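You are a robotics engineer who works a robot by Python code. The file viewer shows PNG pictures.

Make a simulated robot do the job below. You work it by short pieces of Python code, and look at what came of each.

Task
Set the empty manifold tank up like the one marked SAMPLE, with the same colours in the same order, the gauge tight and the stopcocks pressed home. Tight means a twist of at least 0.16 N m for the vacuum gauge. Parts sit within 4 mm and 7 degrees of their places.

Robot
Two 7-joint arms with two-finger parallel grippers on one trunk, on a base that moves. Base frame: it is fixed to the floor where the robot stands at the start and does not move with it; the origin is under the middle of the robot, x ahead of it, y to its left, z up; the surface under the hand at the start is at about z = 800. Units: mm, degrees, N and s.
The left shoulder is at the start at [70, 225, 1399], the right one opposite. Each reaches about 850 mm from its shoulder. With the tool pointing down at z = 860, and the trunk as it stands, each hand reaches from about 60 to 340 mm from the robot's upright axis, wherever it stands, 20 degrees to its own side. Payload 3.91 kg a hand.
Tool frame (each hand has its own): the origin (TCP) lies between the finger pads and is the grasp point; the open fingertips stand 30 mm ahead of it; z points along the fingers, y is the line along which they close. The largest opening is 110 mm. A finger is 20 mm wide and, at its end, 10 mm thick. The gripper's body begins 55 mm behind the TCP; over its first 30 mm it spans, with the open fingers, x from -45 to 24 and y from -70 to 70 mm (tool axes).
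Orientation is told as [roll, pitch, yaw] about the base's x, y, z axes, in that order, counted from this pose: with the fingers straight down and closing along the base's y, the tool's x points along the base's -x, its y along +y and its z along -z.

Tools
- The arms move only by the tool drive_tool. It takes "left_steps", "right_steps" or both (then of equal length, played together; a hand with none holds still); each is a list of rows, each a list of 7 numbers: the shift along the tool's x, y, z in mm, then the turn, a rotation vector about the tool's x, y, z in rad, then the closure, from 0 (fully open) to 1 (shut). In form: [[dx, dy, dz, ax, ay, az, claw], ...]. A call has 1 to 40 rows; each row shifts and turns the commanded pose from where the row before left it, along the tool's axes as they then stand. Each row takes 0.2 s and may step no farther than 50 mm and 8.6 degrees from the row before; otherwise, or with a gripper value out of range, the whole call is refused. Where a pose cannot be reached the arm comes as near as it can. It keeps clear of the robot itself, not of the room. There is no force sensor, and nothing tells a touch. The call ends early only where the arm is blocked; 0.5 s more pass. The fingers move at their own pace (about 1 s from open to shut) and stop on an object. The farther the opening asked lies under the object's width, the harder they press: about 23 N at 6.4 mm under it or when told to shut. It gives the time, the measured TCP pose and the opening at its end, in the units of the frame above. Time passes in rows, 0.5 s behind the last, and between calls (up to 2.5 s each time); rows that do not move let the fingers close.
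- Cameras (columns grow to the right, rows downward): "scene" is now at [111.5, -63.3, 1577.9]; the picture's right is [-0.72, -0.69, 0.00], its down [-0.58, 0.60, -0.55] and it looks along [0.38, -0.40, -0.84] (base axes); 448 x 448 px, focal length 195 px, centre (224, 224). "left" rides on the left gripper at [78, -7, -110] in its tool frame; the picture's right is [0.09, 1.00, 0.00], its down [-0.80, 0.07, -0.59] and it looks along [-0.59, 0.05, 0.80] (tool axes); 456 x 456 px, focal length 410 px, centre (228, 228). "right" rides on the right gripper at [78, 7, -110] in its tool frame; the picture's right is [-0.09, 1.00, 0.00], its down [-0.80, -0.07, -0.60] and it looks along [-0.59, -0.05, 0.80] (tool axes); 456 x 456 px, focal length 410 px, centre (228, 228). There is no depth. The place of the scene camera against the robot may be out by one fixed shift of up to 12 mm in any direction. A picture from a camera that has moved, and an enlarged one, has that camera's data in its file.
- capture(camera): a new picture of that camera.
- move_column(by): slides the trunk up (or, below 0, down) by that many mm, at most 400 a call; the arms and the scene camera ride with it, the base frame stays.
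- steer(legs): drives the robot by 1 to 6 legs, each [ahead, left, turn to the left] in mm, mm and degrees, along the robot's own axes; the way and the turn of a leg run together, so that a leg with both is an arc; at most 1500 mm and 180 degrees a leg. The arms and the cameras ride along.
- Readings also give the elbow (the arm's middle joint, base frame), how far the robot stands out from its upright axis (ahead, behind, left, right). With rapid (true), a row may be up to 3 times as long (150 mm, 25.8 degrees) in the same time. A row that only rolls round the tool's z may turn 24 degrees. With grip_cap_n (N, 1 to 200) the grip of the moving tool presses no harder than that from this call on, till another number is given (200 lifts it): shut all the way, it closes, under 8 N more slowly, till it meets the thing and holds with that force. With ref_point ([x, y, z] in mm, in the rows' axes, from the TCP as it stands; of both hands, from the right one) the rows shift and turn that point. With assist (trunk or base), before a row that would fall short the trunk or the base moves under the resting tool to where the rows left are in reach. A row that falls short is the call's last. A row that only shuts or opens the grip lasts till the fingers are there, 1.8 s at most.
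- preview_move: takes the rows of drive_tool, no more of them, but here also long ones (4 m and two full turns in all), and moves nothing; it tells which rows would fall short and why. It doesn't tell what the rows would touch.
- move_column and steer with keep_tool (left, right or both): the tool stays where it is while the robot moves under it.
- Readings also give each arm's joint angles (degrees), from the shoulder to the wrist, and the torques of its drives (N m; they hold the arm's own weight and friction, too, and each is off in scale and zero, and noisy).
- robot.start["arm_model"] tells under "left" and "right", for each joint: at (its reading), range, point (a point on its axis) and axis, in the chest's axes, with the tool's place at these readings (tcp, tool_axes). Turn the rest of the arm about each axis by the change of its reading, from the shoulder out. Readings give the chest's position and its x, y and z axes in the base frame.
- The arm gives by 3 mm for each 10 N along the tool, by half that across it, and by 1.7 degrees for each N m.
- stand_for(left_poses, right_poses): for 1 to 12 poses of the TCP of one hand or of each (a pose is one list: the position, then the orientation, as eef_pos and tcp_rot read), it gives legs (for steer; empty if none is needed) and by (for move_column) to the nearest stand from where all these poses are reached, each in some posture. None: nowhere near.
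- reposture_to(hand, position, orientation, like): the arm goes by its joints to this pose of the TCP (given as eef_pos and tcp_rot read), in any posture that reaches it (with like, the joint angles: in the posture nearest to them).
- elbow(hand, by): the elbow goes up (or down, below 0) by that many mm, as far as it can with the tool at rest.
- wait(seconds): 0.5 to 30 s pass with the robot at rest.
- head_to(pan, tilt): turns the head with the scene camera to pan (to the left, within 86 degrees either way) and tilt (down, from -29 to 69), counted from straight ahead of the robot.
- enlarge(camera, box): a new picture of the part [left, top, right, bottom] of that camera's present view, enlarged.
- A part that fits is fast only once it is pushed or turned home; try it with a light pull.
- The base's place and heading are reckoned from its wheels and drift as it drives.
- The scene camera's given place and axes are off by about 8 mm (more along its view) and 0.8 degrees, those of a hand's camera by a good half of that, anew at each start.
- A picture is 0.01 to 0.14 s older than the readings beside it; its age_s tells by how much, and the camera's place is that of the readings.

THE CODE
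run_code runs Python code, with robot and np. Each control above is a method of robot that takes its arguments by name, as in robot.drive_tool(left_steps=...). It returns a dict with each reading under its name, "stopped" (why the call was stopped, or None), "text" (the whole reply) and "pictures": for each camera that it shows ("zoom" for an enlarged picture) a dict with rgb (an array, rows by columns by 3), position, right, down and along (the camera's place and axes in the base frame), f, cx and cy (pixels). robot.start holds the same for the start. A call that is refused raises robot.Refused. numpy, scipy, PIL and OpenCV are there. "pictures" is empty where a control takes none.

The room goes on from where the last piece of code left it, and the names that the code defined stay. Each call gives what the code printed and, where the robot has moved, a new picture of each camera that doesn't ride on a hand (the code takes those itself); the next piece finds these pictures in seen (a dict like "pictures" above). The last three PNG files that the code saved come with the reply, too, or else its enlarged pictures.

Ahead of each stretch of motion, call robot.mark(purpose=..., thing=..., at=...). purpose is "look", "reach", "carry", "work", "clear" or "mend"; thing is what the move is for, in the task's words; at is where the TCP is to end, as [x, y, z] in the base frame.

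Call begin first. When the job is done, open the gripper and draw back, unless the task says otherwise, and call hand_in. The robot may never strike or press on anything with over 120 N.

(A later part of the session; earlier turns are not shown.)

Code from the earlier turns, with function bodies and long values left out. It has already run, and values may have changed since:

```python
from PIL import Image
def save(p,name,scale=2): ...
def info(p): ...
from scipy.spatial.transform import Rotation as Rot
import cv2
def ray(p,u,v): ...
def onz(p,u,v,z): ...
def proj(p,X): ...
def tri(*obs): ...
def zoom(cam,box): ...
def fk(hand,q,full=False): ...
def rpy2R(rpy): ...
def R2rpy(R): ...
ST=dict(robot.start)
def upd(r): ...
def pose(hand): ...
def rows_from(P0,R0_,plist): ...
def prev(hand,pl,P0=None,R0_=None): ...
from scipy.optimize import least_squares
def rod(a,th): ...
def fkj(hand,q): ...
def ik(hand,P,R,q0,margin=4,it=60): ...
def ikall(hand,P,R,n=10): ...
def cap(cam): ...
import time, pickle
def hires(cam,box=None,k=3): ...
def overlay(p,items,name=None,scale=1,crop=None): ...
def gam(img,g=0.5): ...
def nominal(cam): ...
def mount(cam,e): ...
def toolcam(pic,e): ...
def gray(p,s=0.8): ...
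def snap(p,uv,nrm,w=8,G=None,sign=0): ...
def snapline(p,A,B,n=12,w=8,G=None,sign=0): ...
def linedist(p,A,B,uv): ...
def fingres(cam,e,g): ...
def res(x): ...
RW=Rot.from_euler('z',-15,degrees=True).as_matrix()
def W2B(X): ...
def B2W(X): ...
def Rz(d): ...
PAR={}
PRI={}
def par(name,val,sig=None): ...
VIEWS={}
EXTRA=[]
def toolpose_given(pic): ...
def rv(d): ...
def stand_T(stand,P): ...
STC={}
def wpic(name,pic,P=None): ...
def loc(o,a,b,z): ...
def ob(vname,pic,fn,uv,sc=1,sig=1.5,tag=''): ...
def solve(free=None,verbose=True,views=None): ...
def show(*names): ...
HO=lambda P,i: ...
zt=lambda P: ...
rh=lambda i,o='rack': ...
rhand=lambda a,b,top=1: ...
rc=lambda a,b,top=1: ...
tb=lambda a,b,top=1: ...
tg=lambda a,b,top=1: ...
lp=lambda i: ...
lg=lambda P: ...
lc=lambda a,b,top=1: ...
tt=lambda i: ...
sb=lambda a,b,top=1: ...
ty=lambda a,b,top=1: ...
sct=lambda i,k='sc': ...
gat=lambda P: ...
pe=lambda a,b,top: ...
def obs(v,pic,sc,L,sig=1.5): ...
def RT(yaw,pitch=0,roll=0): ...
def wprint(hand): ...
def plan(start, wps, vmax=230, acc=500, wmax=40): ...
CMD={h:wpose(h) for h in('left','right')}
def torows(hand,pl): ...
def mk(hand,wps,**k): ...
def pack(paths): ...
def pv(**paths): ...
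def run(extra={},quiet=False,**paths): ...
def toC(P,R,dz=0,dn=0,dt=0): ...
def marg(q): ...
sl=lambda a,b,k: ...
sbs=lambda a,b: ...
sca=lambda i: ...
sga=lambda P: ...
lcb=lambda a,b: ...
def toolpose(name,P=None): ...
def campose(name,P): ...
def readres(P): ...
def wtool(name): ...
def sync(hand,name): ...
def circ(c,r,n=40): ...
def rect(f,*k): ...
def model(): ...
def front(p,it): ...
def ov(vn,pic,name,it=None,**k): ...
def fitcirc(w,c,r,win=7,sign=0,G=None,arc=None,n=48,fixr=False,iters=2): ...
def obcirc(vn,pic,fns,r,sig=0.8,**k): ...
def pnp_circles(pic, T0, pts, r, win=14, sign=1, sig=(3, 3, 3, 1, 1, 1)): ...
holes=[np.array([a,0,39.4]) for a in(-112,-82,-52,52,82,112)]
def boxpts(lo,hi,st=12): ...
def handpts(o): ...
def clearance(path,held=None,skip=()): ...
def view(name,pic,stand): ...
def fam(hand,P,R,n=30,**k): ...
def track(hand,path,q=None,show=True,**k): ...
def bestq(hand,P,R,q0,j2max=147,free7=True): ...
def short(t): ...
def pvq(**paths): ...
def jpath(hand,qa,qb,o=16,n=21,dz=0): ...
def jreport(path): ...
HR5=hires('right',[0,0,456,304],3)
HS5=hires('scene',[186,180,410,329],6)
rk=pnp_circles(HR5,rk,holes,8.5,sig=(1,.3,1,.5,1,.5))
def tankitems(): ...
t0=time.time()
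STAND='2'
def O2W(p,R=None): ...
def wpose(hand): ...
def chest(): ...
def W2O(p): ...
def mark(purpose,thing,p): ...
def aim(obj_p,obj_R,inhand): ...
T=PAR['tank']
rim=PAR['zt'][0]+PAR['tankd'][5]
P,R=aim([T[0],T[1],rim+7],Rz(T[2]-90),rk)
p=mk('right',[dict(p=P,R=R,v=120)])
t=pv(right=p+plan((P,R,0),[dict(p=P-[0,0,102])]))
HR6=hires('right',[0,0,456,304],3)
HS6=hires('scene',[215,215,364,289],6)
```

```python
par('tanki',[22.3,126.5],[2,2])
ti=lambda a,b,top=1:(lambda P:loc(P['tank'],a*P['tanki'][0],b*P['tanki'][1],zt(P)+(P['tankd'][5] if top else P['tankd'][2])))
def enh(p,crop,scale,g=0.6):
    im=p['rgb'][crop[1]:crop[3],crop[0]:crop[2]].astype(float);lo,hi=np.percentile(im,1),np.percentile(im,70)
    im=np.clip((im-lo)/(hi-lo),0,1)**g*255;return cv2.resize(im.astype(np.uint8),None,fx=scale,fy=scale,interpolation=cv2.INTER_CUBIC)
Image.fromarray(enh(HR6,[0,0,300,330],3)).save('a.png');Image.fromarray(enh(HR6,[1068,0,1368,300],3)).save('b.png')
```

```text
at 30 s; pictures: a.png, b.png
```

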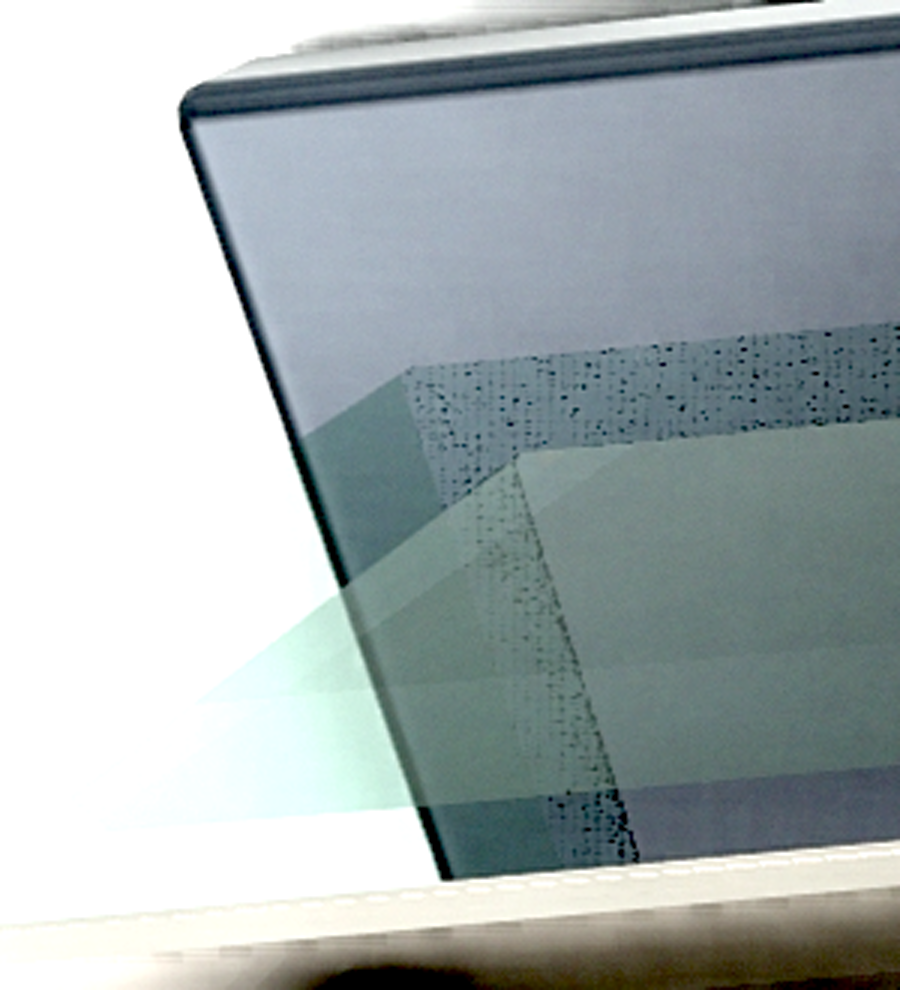

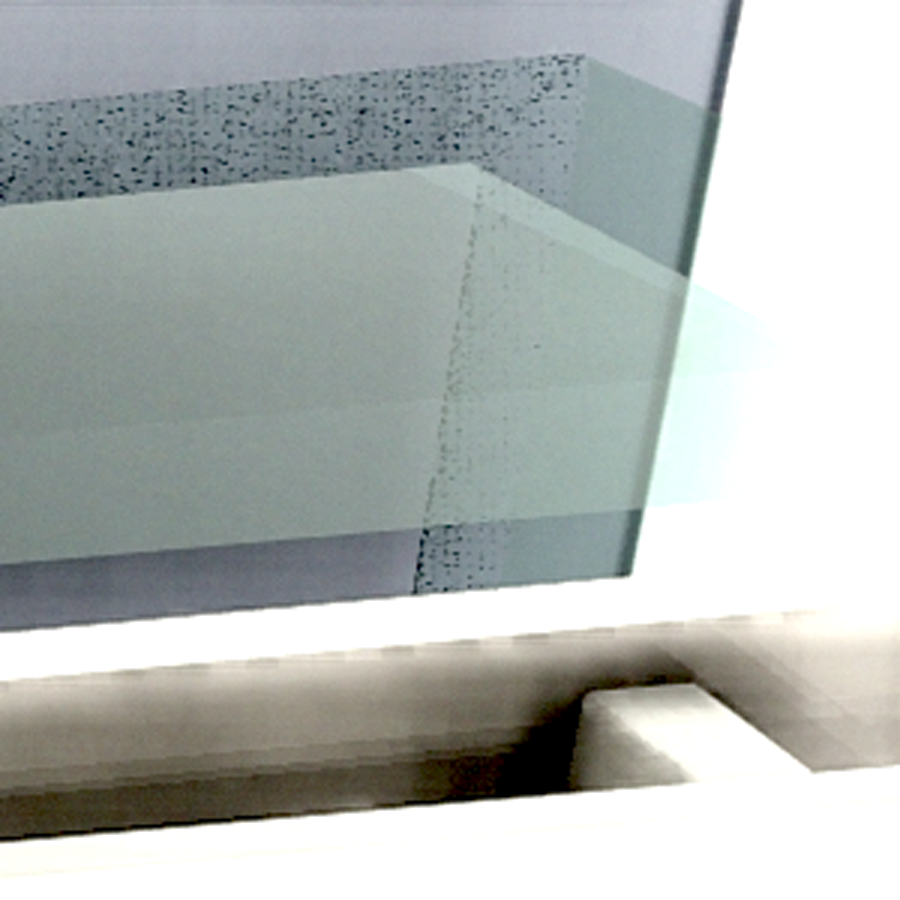

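```python
def obline(vn,pic,fa,fb,uvs,sig=0.7):
    d={k:pic[k] for k in('f','cx','cy')};uvs=np.array(uvs,float)
    def f(P):
        p,C=campose(vn,P);dd=dict(d,position=p,right=C[:,0],down=C[:,1],along=C[:,2]);return linedist(dd,fa(P),fb(P),uvs)/sig
    EXTRA.append(f)
obs('R6',HR6,1,[(tg(-1,-1,0),(134,122.7)),(ti(-1,-1,0),(171.3,151)),(tg(-1,1,0),(1264,18)),(ti(-1,1,0),(1229.3,54.3))],0.8)
obs('R6',HR6,1,[(sb(-1,-1,0),(287,620)),(sb(-1,1,0),(1031,567)),(sb(-1,-1),(259,686)),(sb(-1,1),(1057,628)),(sb(1,-1),(301,805)),(sb(1,1),(1044,757)),(tt(0),(1015,864)),(tt(2),(725,882))],2)
obline('R6',HR6,ti(-1,-1),ti(-1,1),[(138.3,268.3),(300,255),(1068,187.7),(1281.3,169.3)])
obline('R6',HR6,tg(-1,-1),tg(-1,1),[(120,229.3),(300,214.3),(1068,144.7),(1288,126.3)])
obs('S6',HS6,1.5,[(tg(-1,1,0),(215,567)),(tg(1,1,0),(194,426)),(tg(-1,-1,0),(925,501)),(tg(1,1),(211,284)),(tg(-1,-1),(1031,364)),(tb(-1,1),(188,622)),(tb(-1,-1),(976,549)),(tb(1,1),(156,383)),(pe(0,0,0),(1158,375)),(tt(0),(317,25)),(tt(1),(412,18)),(tt(2),(507,12))],2)
# the held rack ties the scene view to the hand
def held(vn,inh,X):
    def f(P):
        p,R=toolpose(vn,P);Rs,t=stand_T(VIEWS[vn]['stand'],P);return RW.T@(Rs@(p+R@(inh[0]+inh[1]@X))+t)
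    return f
obs('S6',HS6,1.5,[(held('R6',rk,holes[i]),uv) for i,uv in enumerate([(305,266),(400,259),(494,251),(812,226),(903,219),(992,212)])],1.2)
t0=time.time();solve();print(time.time()-t0);show('tank','tankd','tanki','zt','st_2','m_right','v_R6','v_R5','stand','standd')
sync('right','R6')
Pt,Rt=wtool('R6');T=PAR['tank'];rim=PAR['zt'][0]+PAR['tankd'][5]
print('rack bottom',Pt+Rt@rk[0],'axis',(Rt@rk[1])[:,0].round(4).tolist(),(Rt@rk[1])[:,2].round(4).tolist(),'tank',T,rim)
rb=np.array([[a*125,b*21.1,0] for a,b in[(-1,-1),(-1,1),(1,1),(1,-1),(-1,-1)]])@(Rt@rk[1]).T+Pt+Rt@rk[0]
it=[(rb,(255,0,0)),(rect(ti),(0,0,255)),(rect(ti,0),(0,0,255)),(rect(tg),(0,255,0))]
ov('R6',HR6,'a.png',it,crop=[0,0,1368,456]);ov('S6',HS6,'b.png',it,scale=1.5)
```

```text
rms 0.59 outliers [('S2', '(868, 173)', [3.3, -0.6]), ('S2', '(725, 279)', [3.5, 0.2])]
54.94310450553894
tank [541.41, -237.19, 0.32] +- [0.54, 0.54, 0.08]
tankd [48.63, 143.92, 16.04, 28.57, 132.62, 110.47] +- [0.17, 0.23, 0.49, 0.14, 0.2, 0.62]
tanki [21.61, 125.97] +- [0.15, 0.25]
zt [798.97] +- [0.78]
st_2 [-0.27, -0.13, -0.25] +- [0.87, 0.94, 0.09]
m_right [7.36, -0.64, -1.62, 0.18, -0.13, -0.01] +- [0.36, 0.11, 0.44, 0.04, 0.08, 0.04]
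v_R6 [0.08, -0.1, 0.36, 0.04, -0.1, 0.03] +- [0.56, 0.55, 0.52, 0.08, 0.08, 0.07]
v_R5 [-0.74, 0.25, -1.72, -0.02, 0.02, 0.01] +- [0.57, 0.56, 0.6, 0.09, 0.09, 0.08]
stand [691.61, -259.79, 0.41] +- [0.67, 0.56, 0.12]
standd [37.86, 104.14, 24.72, 119.53, 33.88] +- [0.11, 0.49, 0.24, 0.25, 0.53]
sync right [ 541.7 -238.4 1020.2] [0.14, -0.07, 0.47] was off [ 0.9 -1.2  0.7] [0.21, -0.05, 0.29]
rack bottom [ 542.5 -238.1  917.2] axis [0.0106, -0.9999, -0.0036] [-0.0009, -0.0036, 1.0] tank [ 541.4 -237.2    0.3] 909.4443078593575
at 30 s; pictures: a.png, b.png
```

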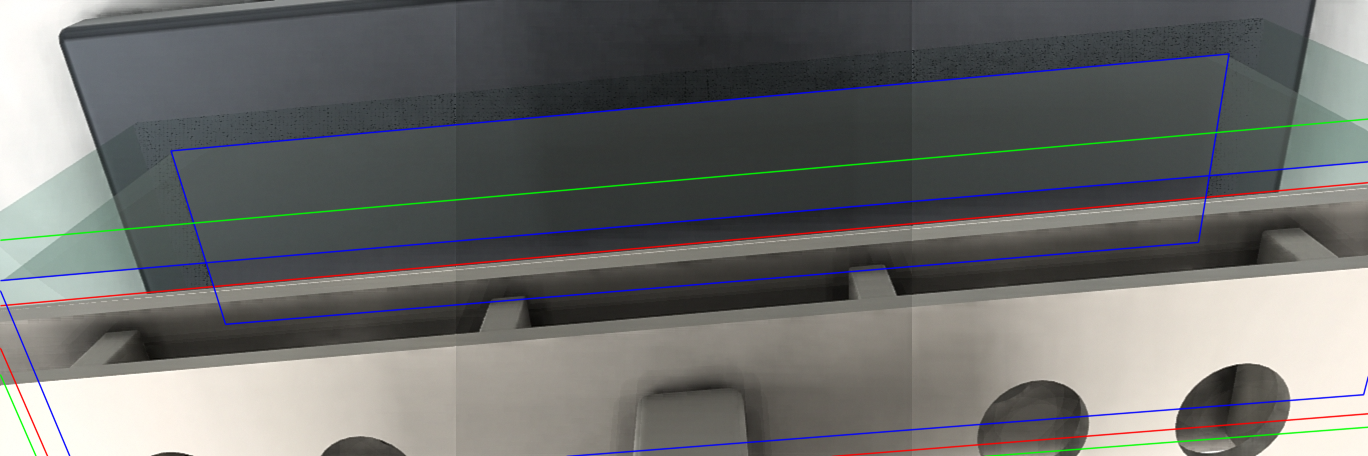

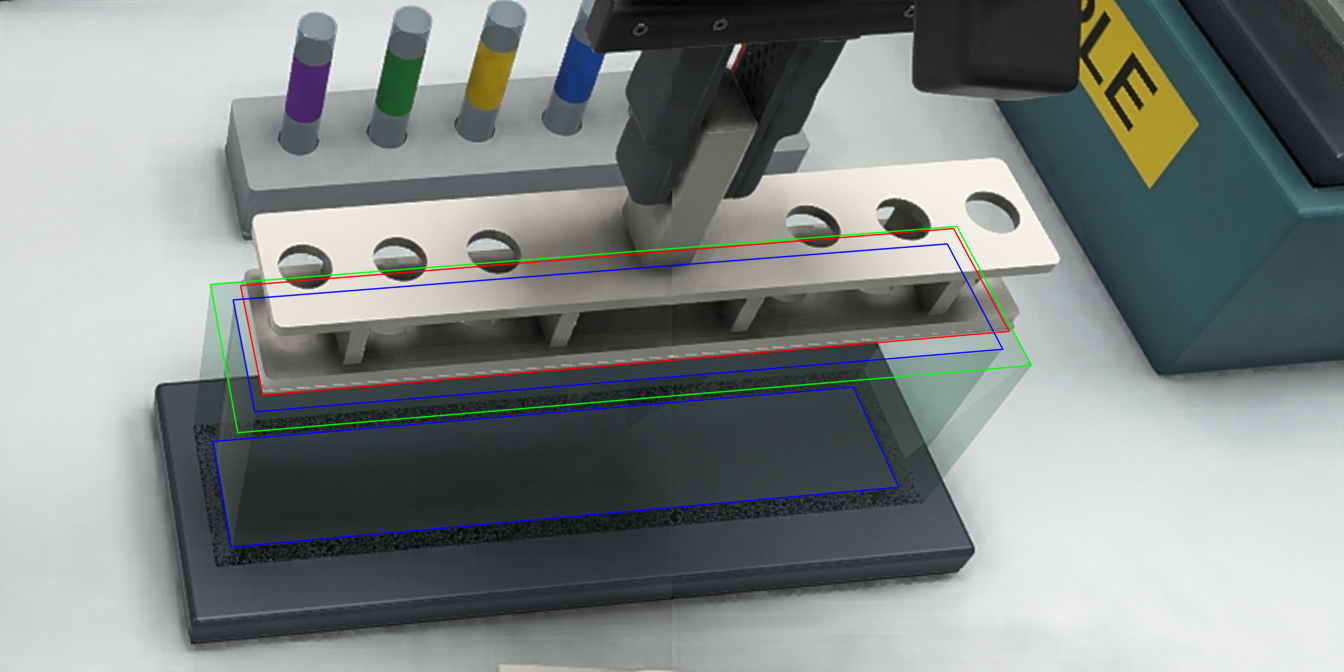

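```python
def quickpose(vn,pic,pts,uvs,sig=0.7,lines=(),verbose=True):
    # tool pose of one view from fixed 3-D points/lines, with the readings as priors
    v=VIEWS[vn];d={k:pic[k] for k in('f','cx','cy')};pts=np.array(pts,float).reshape(-1,3);uvs=np.array(uvs,float).reshape(-1,2)
    def res(e):
        P=dict(PAR);P['v_'+vn]=e;p,C=campose(vn,P);dd=dict(d,position=p,right=C[:,0],down=C[:,1],along=C[:,2])
        tp,R=toolpose(vn,P)
        r=[(proj(dd,pts)-uvs).ravel()/sig] if len(pts) else []
        r+=[linedist(dd,A,B,uv)/sig/np.sqrt(max(1,len(uv)/3)) for A,B,uv in lines]
        return np.concatenate(r+[e/PRI['v_'+vn][1],(tp-v['Pr'])/0.9,np.degrees(cv2.Rodrigues(R@v['Rr'].T)[0].ravel())/0.15])
    s=least_squares(res,PAR['v_'+vn],loss='soft_l1',f_scale=2);PAR['v_'+vn]=s.x
    if verbose: print('quick',vn,np.round(s.x,2).tolist(),'res',np.round(s.fun[:-12]*sig,1).tolist() if len(s.fun)<45 else np.abs(s.fun[:-12]).max().round(1))
def match(refw,neww,X,half=22,srch=14):
    # patch on the horizontal plane through X, warped from the reference view, matched in the new view
    X=np.array(X,float);q=proj(neww,X)[0];H,Wd=neww['rgb'].shape[:2]
    x0,y0=int(round(q[0])),int(round(q[1]));m=half+srch
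    if not(m<=x0<Wd-m and m<=y0<H-m): return None,0
    quad=X+np.array([[-20,-20,0],[20,-20,0],[20,20,0],[-20,20,0]])
    Hm=cv2.getPerspectiveTransform((proj(refw,quad)-0.5).astype(np.float32),(proj(neww,quad)-0.5-[x0-half,y0-half]).astype(np.float32))
    tpl=cv2.warpPerspective(refw['rgb'],Hm,(2*half,2*half),flags=cv2.INTER_LINEAR,borderMode=cv2.BORDER_REPLICATE)
    f=lambda a:cv2.GaussianBlur(a.astype(np.float32),(0,0),1.0)
    r=cv2.matchTemplate(f(neww['rgb'][y0-m:y0+m,x0-m:x0+m]),f(tpl),cv2.TM_CCOEFF_NORMED)
    j,i=np.unravel_index(r.argmax(),r.shape)
    if not(0<i<r.shape[1]-1 and 0<j<r.shape[0]-1): return None,0
    gxy=np.array([r[j,i+1]-r[j,i-1],r[j+1,i]-r[j-1,i]])/2;hxy=(r[j+1,i+1]-r[j+1,i-1]-r[j-1,i+1]+r[j-1,i-1])/4
    Hs=np.array([[r[j,i+1]+r[j,i-1]-2*r[j,i],hxy],[hxy,r[j+1,i]+r[j-1,i]-2*r[j,i]]]);dd=np.clip(-np.linalg.solve(Hs,gxy),-1,1)
    return q+np.array([i,j])-srch+dd,float(r.max())
def relocate(vn,pic,refn,refpic,pts,**k):
    rw=wpic(refn,refpic);nw=wpic(vn,pic);P=[];U=[]
    for X in pts:
        uv,sc=match(rw,nw,X,**k)
        if uv is not None and sc>0.8: P.append(X);U.append(uv)
    print(len(P),'of',len(pts),'matched');quickpose(vn,pic,P,U)
tankfeat=[f(PAR) for f in(tg(-1,-1,0),ti(-1,-1,0),tg(-1,1,0),ti(-1,1,0),sb(-1,-1,0),sb(-1,1,0),sb(-1,-1),sb(-1,1),sb(1,-1),sb(1,1),tt(0))]
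def rackoff(vn):
    Pt,Rt=wtool(vn);c=Pt+Rt@rk[0];Rr=Rt@rk[1];T=PAR['tank']
    print('rack offset',(c[:2]-T[:2]).round(2).tolist(),'over rim',round(c[2]-rim,1),'turn',np.degrees(Rot.from_matrix(Rr@Rz(T[2]-90).T).as_rotvec()).round(2).tolist())
P,R=aim([T[0],T[1],rim+2.5],Rz(T[2]-90),rk)
r=run(right=[((CMD['right'][0]+P)/2,R,0),(P,R,0)])
HR7=hires('right',[0,0,456,304],3);view('R7',HR7,'2');relocate('R7',HR7,'R6',HR6,tankfeat,half=14);rackoff('R7')
```

```text
right [ 539.8 -235.5 1015. ] [-0.4  0.  -0. ] open 15.8 q [-41.6, 138.5, 45.4, 116.7, -67.0, 26.3, 156.5] elbow [ 335.8 -432.1 1367.6] chest [ 109.1  -19.9 1199.9]
   off from aim [-0.9  1.5  0.1] [-0.33, 0.02, -0.22] t 31.3
9 of 11 matched
quick R7 [0.32, -0.04, 0.28, 0.0, 0.06, 0.05] res [-8.2, 2.1, 1.2, -0.6, 0.4, -0.0, -0.2, -0.3, 0.0, 0.0, -0.0, -0.7, -0.4, -0.1, 0.6, 0.2, -0.1, 0.0]
rack offset [-0.94, -0.29] over rim 2.5 turn [-0.35, 0.14, -0.18]
at 31 s; pictures: scene, 183_zoom.png, 184_zoom.png, 185_zoom.png
```

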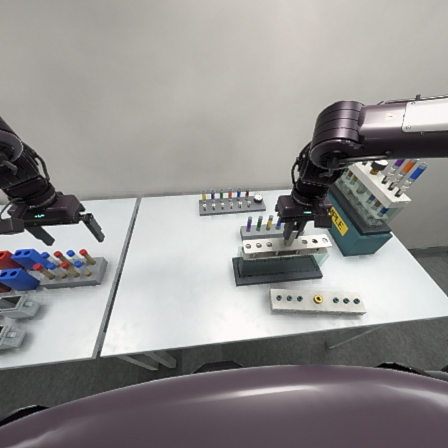

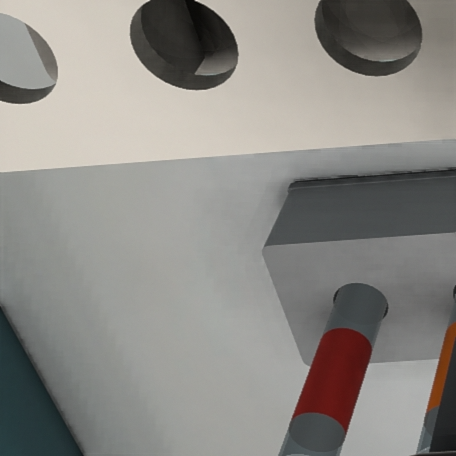

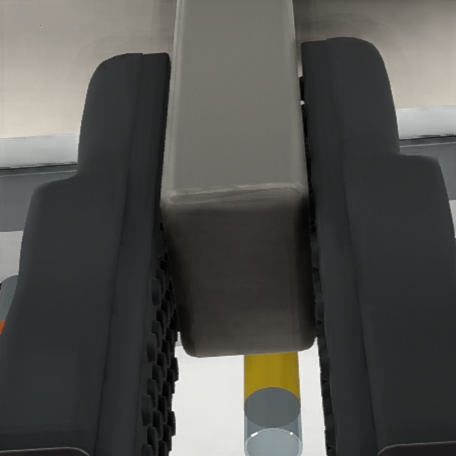

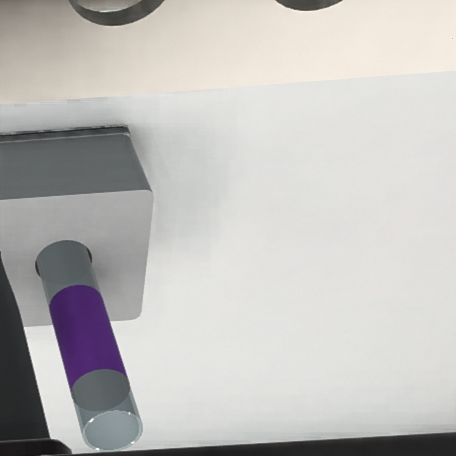

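```python
def nudge(hand,dp,drot=(0,0,0),about=None):
    P,R=CMD[hand];Rn=rv(drot)@R;a=np.zeros(3) if about is None else np.array(about,float)
    return P+np.array(dp,float)+R@a-Rn@a,Rn
P1,R1_=nudge('right',[0.8,0.2,-0.5],[0.15,-0.05,0.1],rk[0])
r=run(right=[(P1,R1_,0),(P1-[0,0,2],R1_,0),(P1-[0,0,4.5],R1_,0),(P1-[0,0,7],R1_,0)])
HR8=hires('right',[0,0,456,304],3);view('R8',HR8,'2');relocate('R8',HR8,'R6',HR6,tankfeat,half=14)
rk=pnp_circles(HR8,rk,holes,8.5,sig=(1,.3,1,.5,1,.5));rackoff('R8');print(ST['right_joint torques'])
save(HR8,'a.png',1)
```

```text
right [ 540.9 -238.  1010.1] [0.4 0.1 0.1] open 15.8 q [-42.5, 138.3, 45.1, 116.2, -66.1, 25.9, 156.0] elbow [ 338.3 -433.9 1362.5] chest [ 107.4  -21.7 1200. ]
   off from aim [-0.5 -0.9  2.7] [0.32, 0.17, -0.22] t 32.4
9 of 11 matched
quick R8 [-1.59, -0.71, 0.32, -0.03, 0.07, 0.05] res [-0.6, 0.5, 0.5, -0.6, 0.1, 0.1, -0.3, 0.2, 0.3, 0.1, -0.2, -0.2, -0.2, -0.2, 0.5, 0.5, -0.2, -0.3]
pnp 4 [-0.01, 0.18, -0.1, -0.1, 0.01, 0.02] 0.18
rack offset [0.6, 0.45] over rim -2.5 turn [0.46, 0.12, -0.11]
[7.27, 5.12, 5.4, -1.85, 0.68, 0.12, 0.08]
at 32 s; pictures: scene, a.png
```

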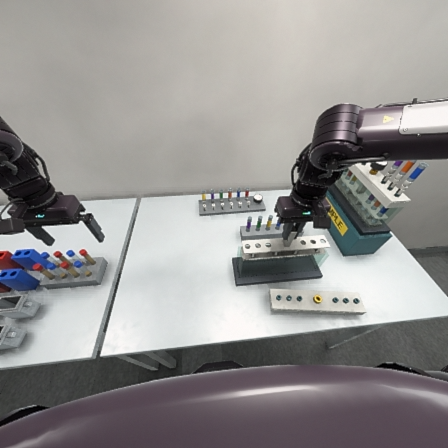

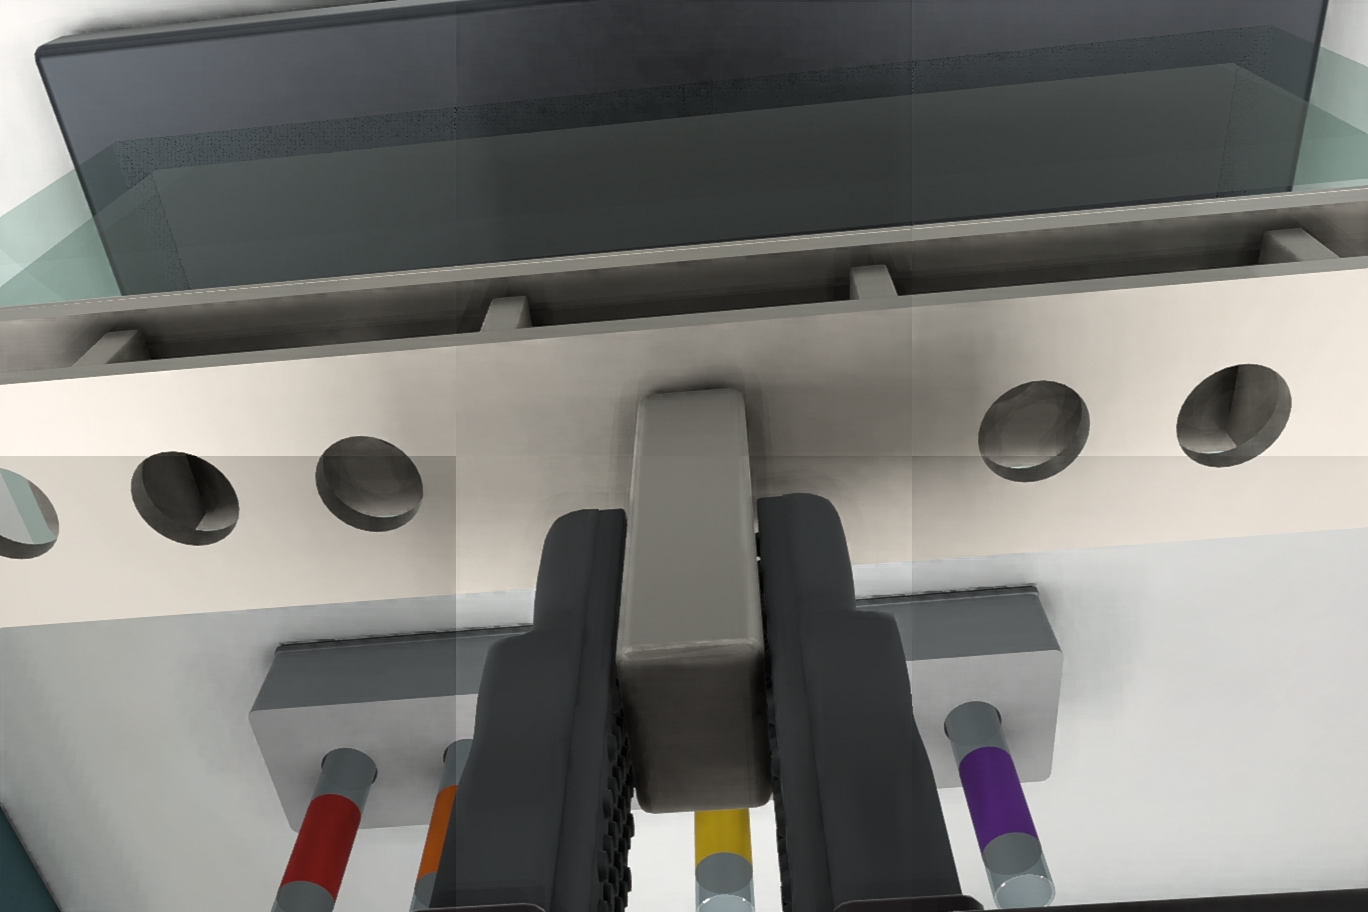

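```python
def wprint(hand):
    P,R=wpose(hand);print(hand,P,R2rpy(R),'open',ST[hand+'_opening'],'q',ST[hand+'_joint angles'],'tq',ST[hand+'_joint torques'])
P1,R1_=nudge('right',[-0.8,-0.6,0],[0,0,0.1],rk[0])
r=run(right=[(P1+[0,0,1.5],R1_,0),(P1+[0,0,1],R1_,0),(P1-[0,0,1],R1_,0)])
HR8=hires('right',[0,0,456,304],3);view('R9',HR8,'2');relocate('R9',HR8,'R6',HR6,tankfeat,half=14)
rk=pnp_circles(HR8,rk,holes,8.5,sig=(1,.3,1,.5,1,.5));rackoff('R9')
save(HR8,'a.png',0.6)
```

```text
right [ 541.8 -238.3 1009.2] [ 0.7 -0.2 -0.2] open 15.8 q [-42.4, 137.8, 45.0, 116.5, -65.9, 25.7, 156.0] tq [6.67, 5.29, 5.0, -1.15, 0.67, 0.27, 0.04]
   off from aim [ 1.2 -0.6  2.8] [0.62, -0.13, -0.62] t 33.4
7 of 11 matched
quick R9 [-0.12, -1.37, 1.3, 0.07, 0.08, 0.11] res [-6.0, 1.2, 0.3, -0.5, 0.5, 0.4, 0.5, -0.8, 0.3, 0.0, 0.0, -0.5, -0.0, 0.1]
pnp 4 [0.01, 0.22, -0.02, -0.14, -0.0, 0.01] 0.22
rack offset [0.42, -0.13] over rim -3.2 turn [1.0, 0.13, -0.09]
at 33 s; pictures: scene, a.png
```

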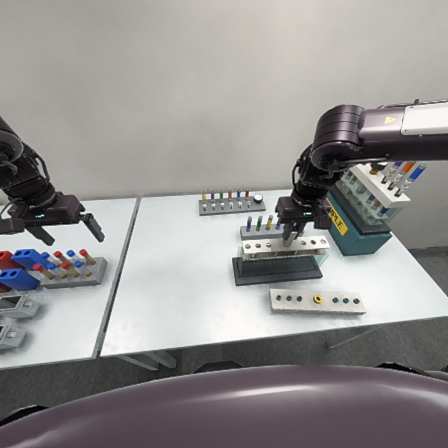

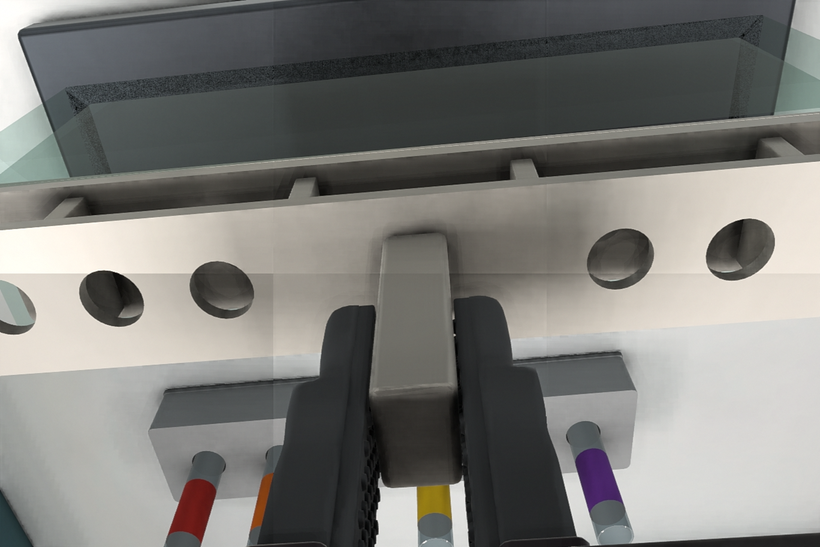

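```python
Pt,Rt=wtool('R9')
rb=np.array([[a*125,b*21,0] for a,b in[(-1,-1),(-1,1),(1,1),(1,-1),(-1,-1)]])@(Rt@rk[1]).T+Pt+Rt@rk[0]
it=[(rb,(255,0,0)),(rect(ti),(0,0,255))]
z1=zoom('right',[380,25,456,101]);z2=zoom('right',[0,60,76,136]);z3=zoom('scene',[225,225,275,275]);z4=zoom('scene',[295,220,345,270])
for z,c in((z1,'right'),(z2,'right'),(z3,'scene'),(z4,'scene')): z['cam']=c
Image.fromarray(np.hstack([cv2.resize(z['rgb'],(800,800),interpolation=cv2.INTER_CUBIC) for z in(z2,z1)])).save('a.png')
Image.fromarray(np.hstack([cv2.resize(z['rgb'],(800,800),interpolation=cv2.INTER_CUBIC) for z in(z3,z4)])).save('b.png')
Image.fromarray(np.hstack([ov('R9',z,None,it,scale=1.5) for z in(z2,z1)])).save('c.png')
```

```text
at 33 s; pictures: a.png, b.png, c.png
```

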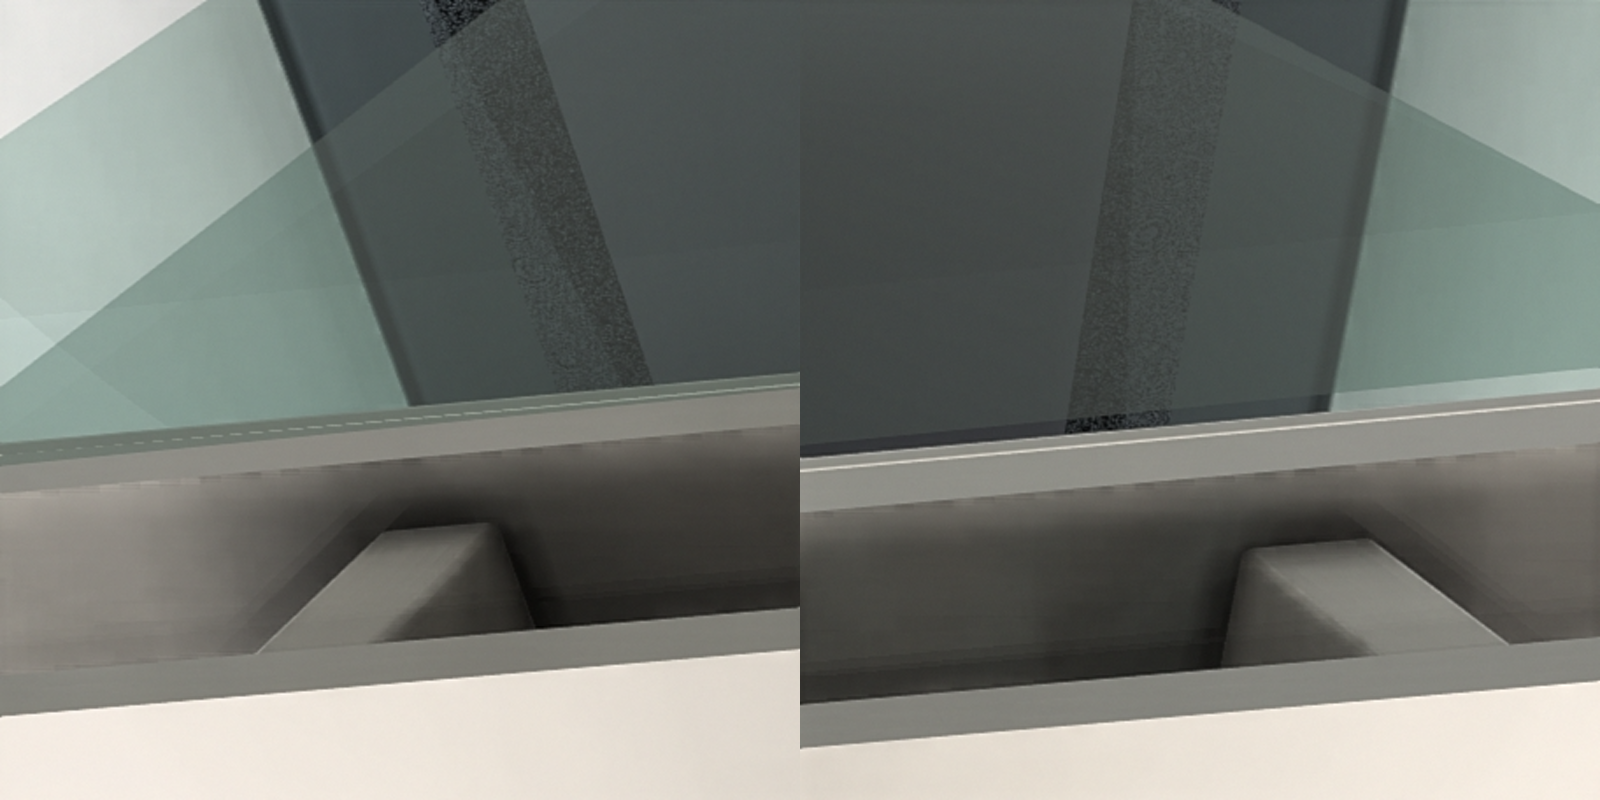

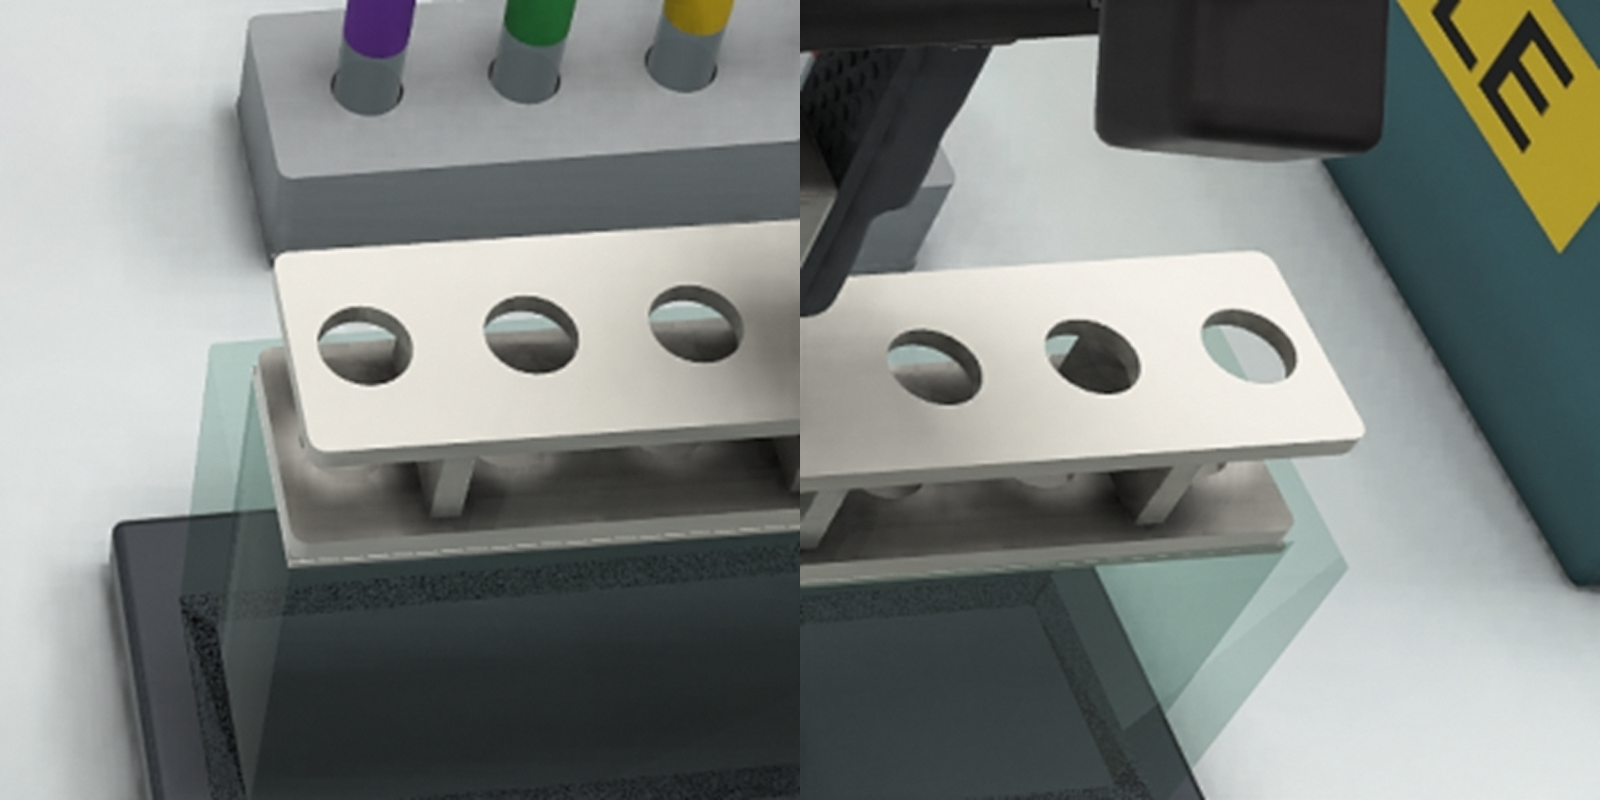

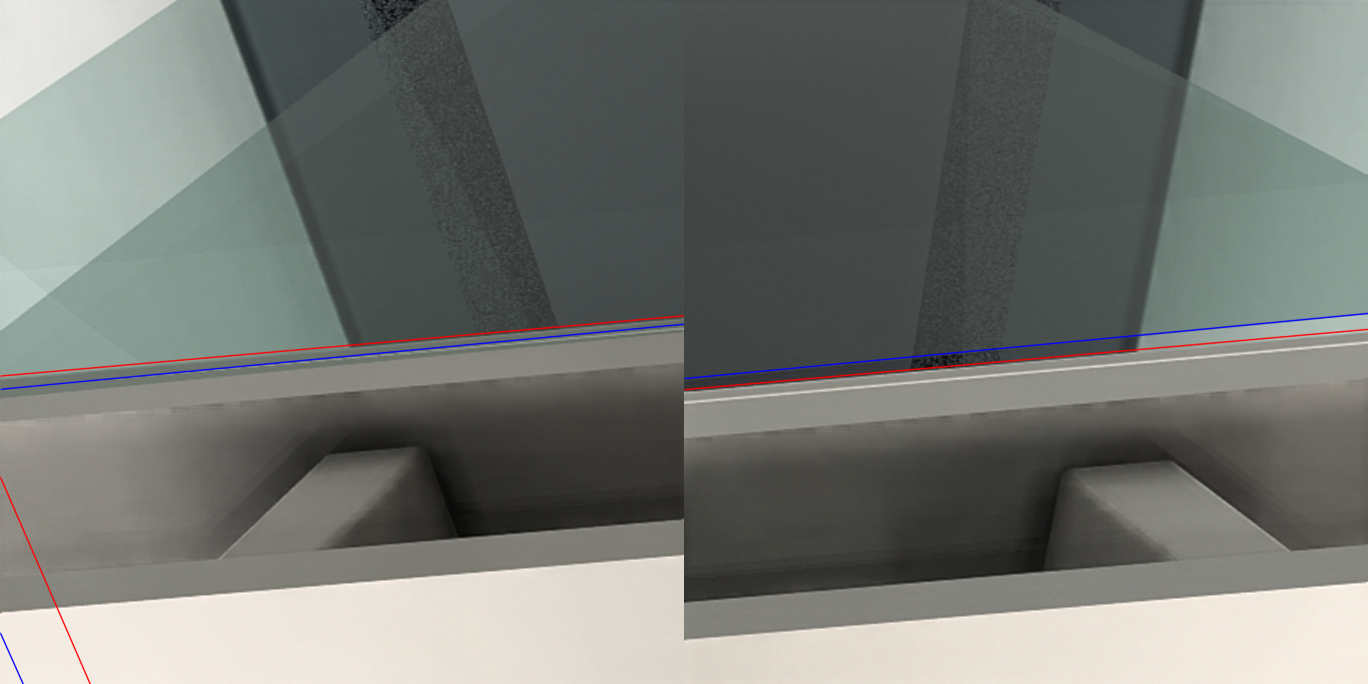

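```python
P0_,R0_=CMD['right']
Pa,Ra=nudge('right',[-0.1,-0.5,0.8],[0,0,0.3],rk[0]);Pb,Rb=nudge('right',[-0.2,-0.9,0.5],[0,0,0.55],rk[0])
r=run(right=[(Pa,Ra,0),(Pb,Rb,0)])
HR8=hires('right',[0,0,456,304],3);view('R10',HR8,'2');relocate('R10',HR8,'R6',HR6,tankfeat,half=14)
rk=pnp_circles(HR8,rk,holes,8.5,sig=(1,.3,1,.5,1,.5));rackoff('R10')
save(HR8,'a.png',1)
```

```text
right [ 541.1 -237.1 1005.8] [-0.2 -0.1  0.6] open 15.8 q [-42.6, 138.3, 44.7, 116.8, -65.9, 24.9, 156.0] tq [9.19, 3.54, 5.19, -1.89, -0.27, 0.17, -0.07]
   off from aim [ 0.7  1.6 -1.1] [-0.28, -0.04, -0.37] t 34.5
9 of 11 matched
quick R10 [-0.7, 1.06, -1.11, 0.02, 0.02, -0.01] res [-0.1, -0.0, 0.7, -0.3, -0.1, -0.1, -0.4, 0.5, 0.3, 0.0, -0.1, -0.1, -0.4, -0.2, 0.3, 0.3, -0.1, -0.2]
pnp 4 [-0.01, -0.25, 0.01, 0.11, 0.01, 0.05] 0.22
rack offset [0.51, -0.56] over rim -7.3 turn [-0.13, -0.09, 0.33]
at 35 s; pictures: scene, a.png
```

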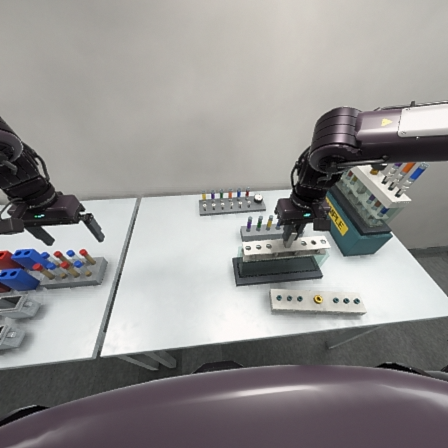

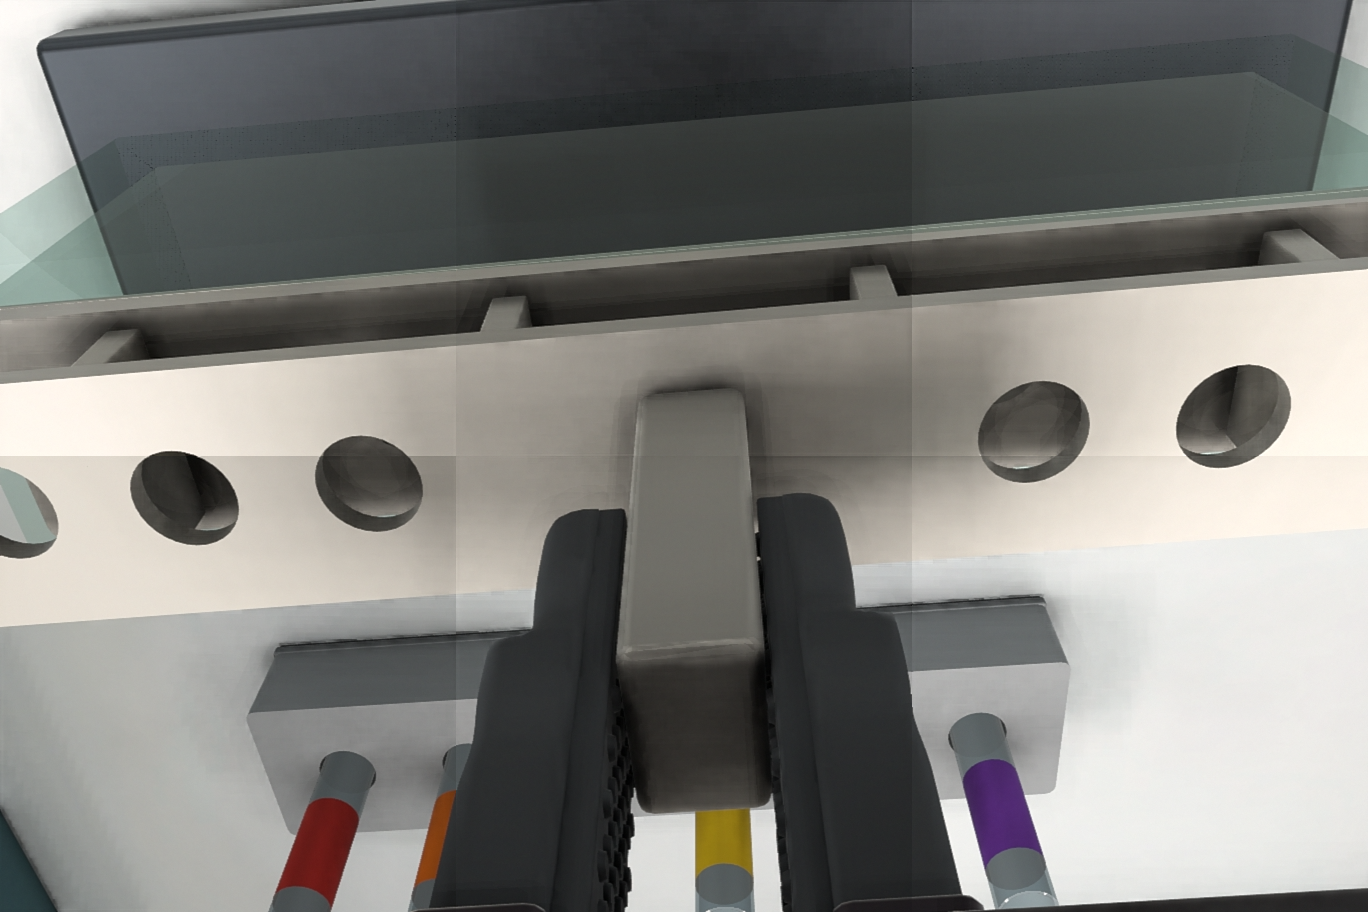

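```python
Pa,Ra=nudge('right',[-0.3,0.9,-8],[0.05,0.03,-0.55],rk[0])
p=mk('right',[dict(p=Pa,R=Ra,v=50),dict(p=Pa-[0,0,27],v=50)])
r=run(right=p)
```

```text
right [ 541.1 -238.1  979.2] [-0.2 -0.2  0.1] open 15.8 q [-46.2, 138.6, 43.3, 116.6, -62.9, 21.3, 156.7] tq [4.97, 5.35, 2.73, -0.25, 0.12, 0.29, 0.07]
   off from aim [ 1.  -0.3  7.3] [-0.33, -0.16, -0.33] t 35.8
at 36 s; pictures: scene
```

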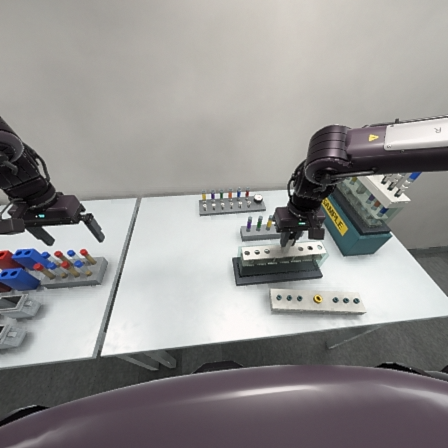

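```python
HR9=hires('right',[0,0,456,304],3);view('R11',HR9,'2');relocate('R11',HR9,'R6',HR6,tankfeat,half=14)
rk=pnp_circles(HR9,rk,holes,8.5,sig=(1,.3,1,.5,1,.5));rackoff('R11')
Pt,Rt=wtool('R11')
rb=np.array([[a*125,b*21,39.3] for a,b in[(-1,-1),(-1,1),(1,1),(1,-1),(-1,-1)]])@(Rt@rk[1]).T+Pt+Rt@rk[0]
it=[(rb,(255,0,0)),(rect(ti),(0,0,255))]
save(HR9,'a.png',1);ov('R11',HR9,'c.png',it)
z3=zoom('scene',[225,225,275,275]);z4=zoom('scene',[290,225,340,275])
Image.fromarray(np.hstack([cv2.resize(z['rgb'],(800,800),interpolation=cv2.INTER_CUBIC) for z in(z3,z4)])).save('b.png')
```

```text
5 of 11 matched
quick R11 [-1.23, 1.44, 0.67, -0.02, 0.04, -0.03] res [-0.3, 0.4, 0.4, 0.2, 0.1, -0.4, -0.0, -0.3, 0.0, -0.1]
pnp 4 [0.06, -0.03, -0.07, 0.05, -0.04, -0.02] 0.11
rack offset [-0.06, -0.67] over rim -34.5 turn [0.04, -0.11, 0.02]
at 36 s; pictures: a.png, c.png, b.png
```

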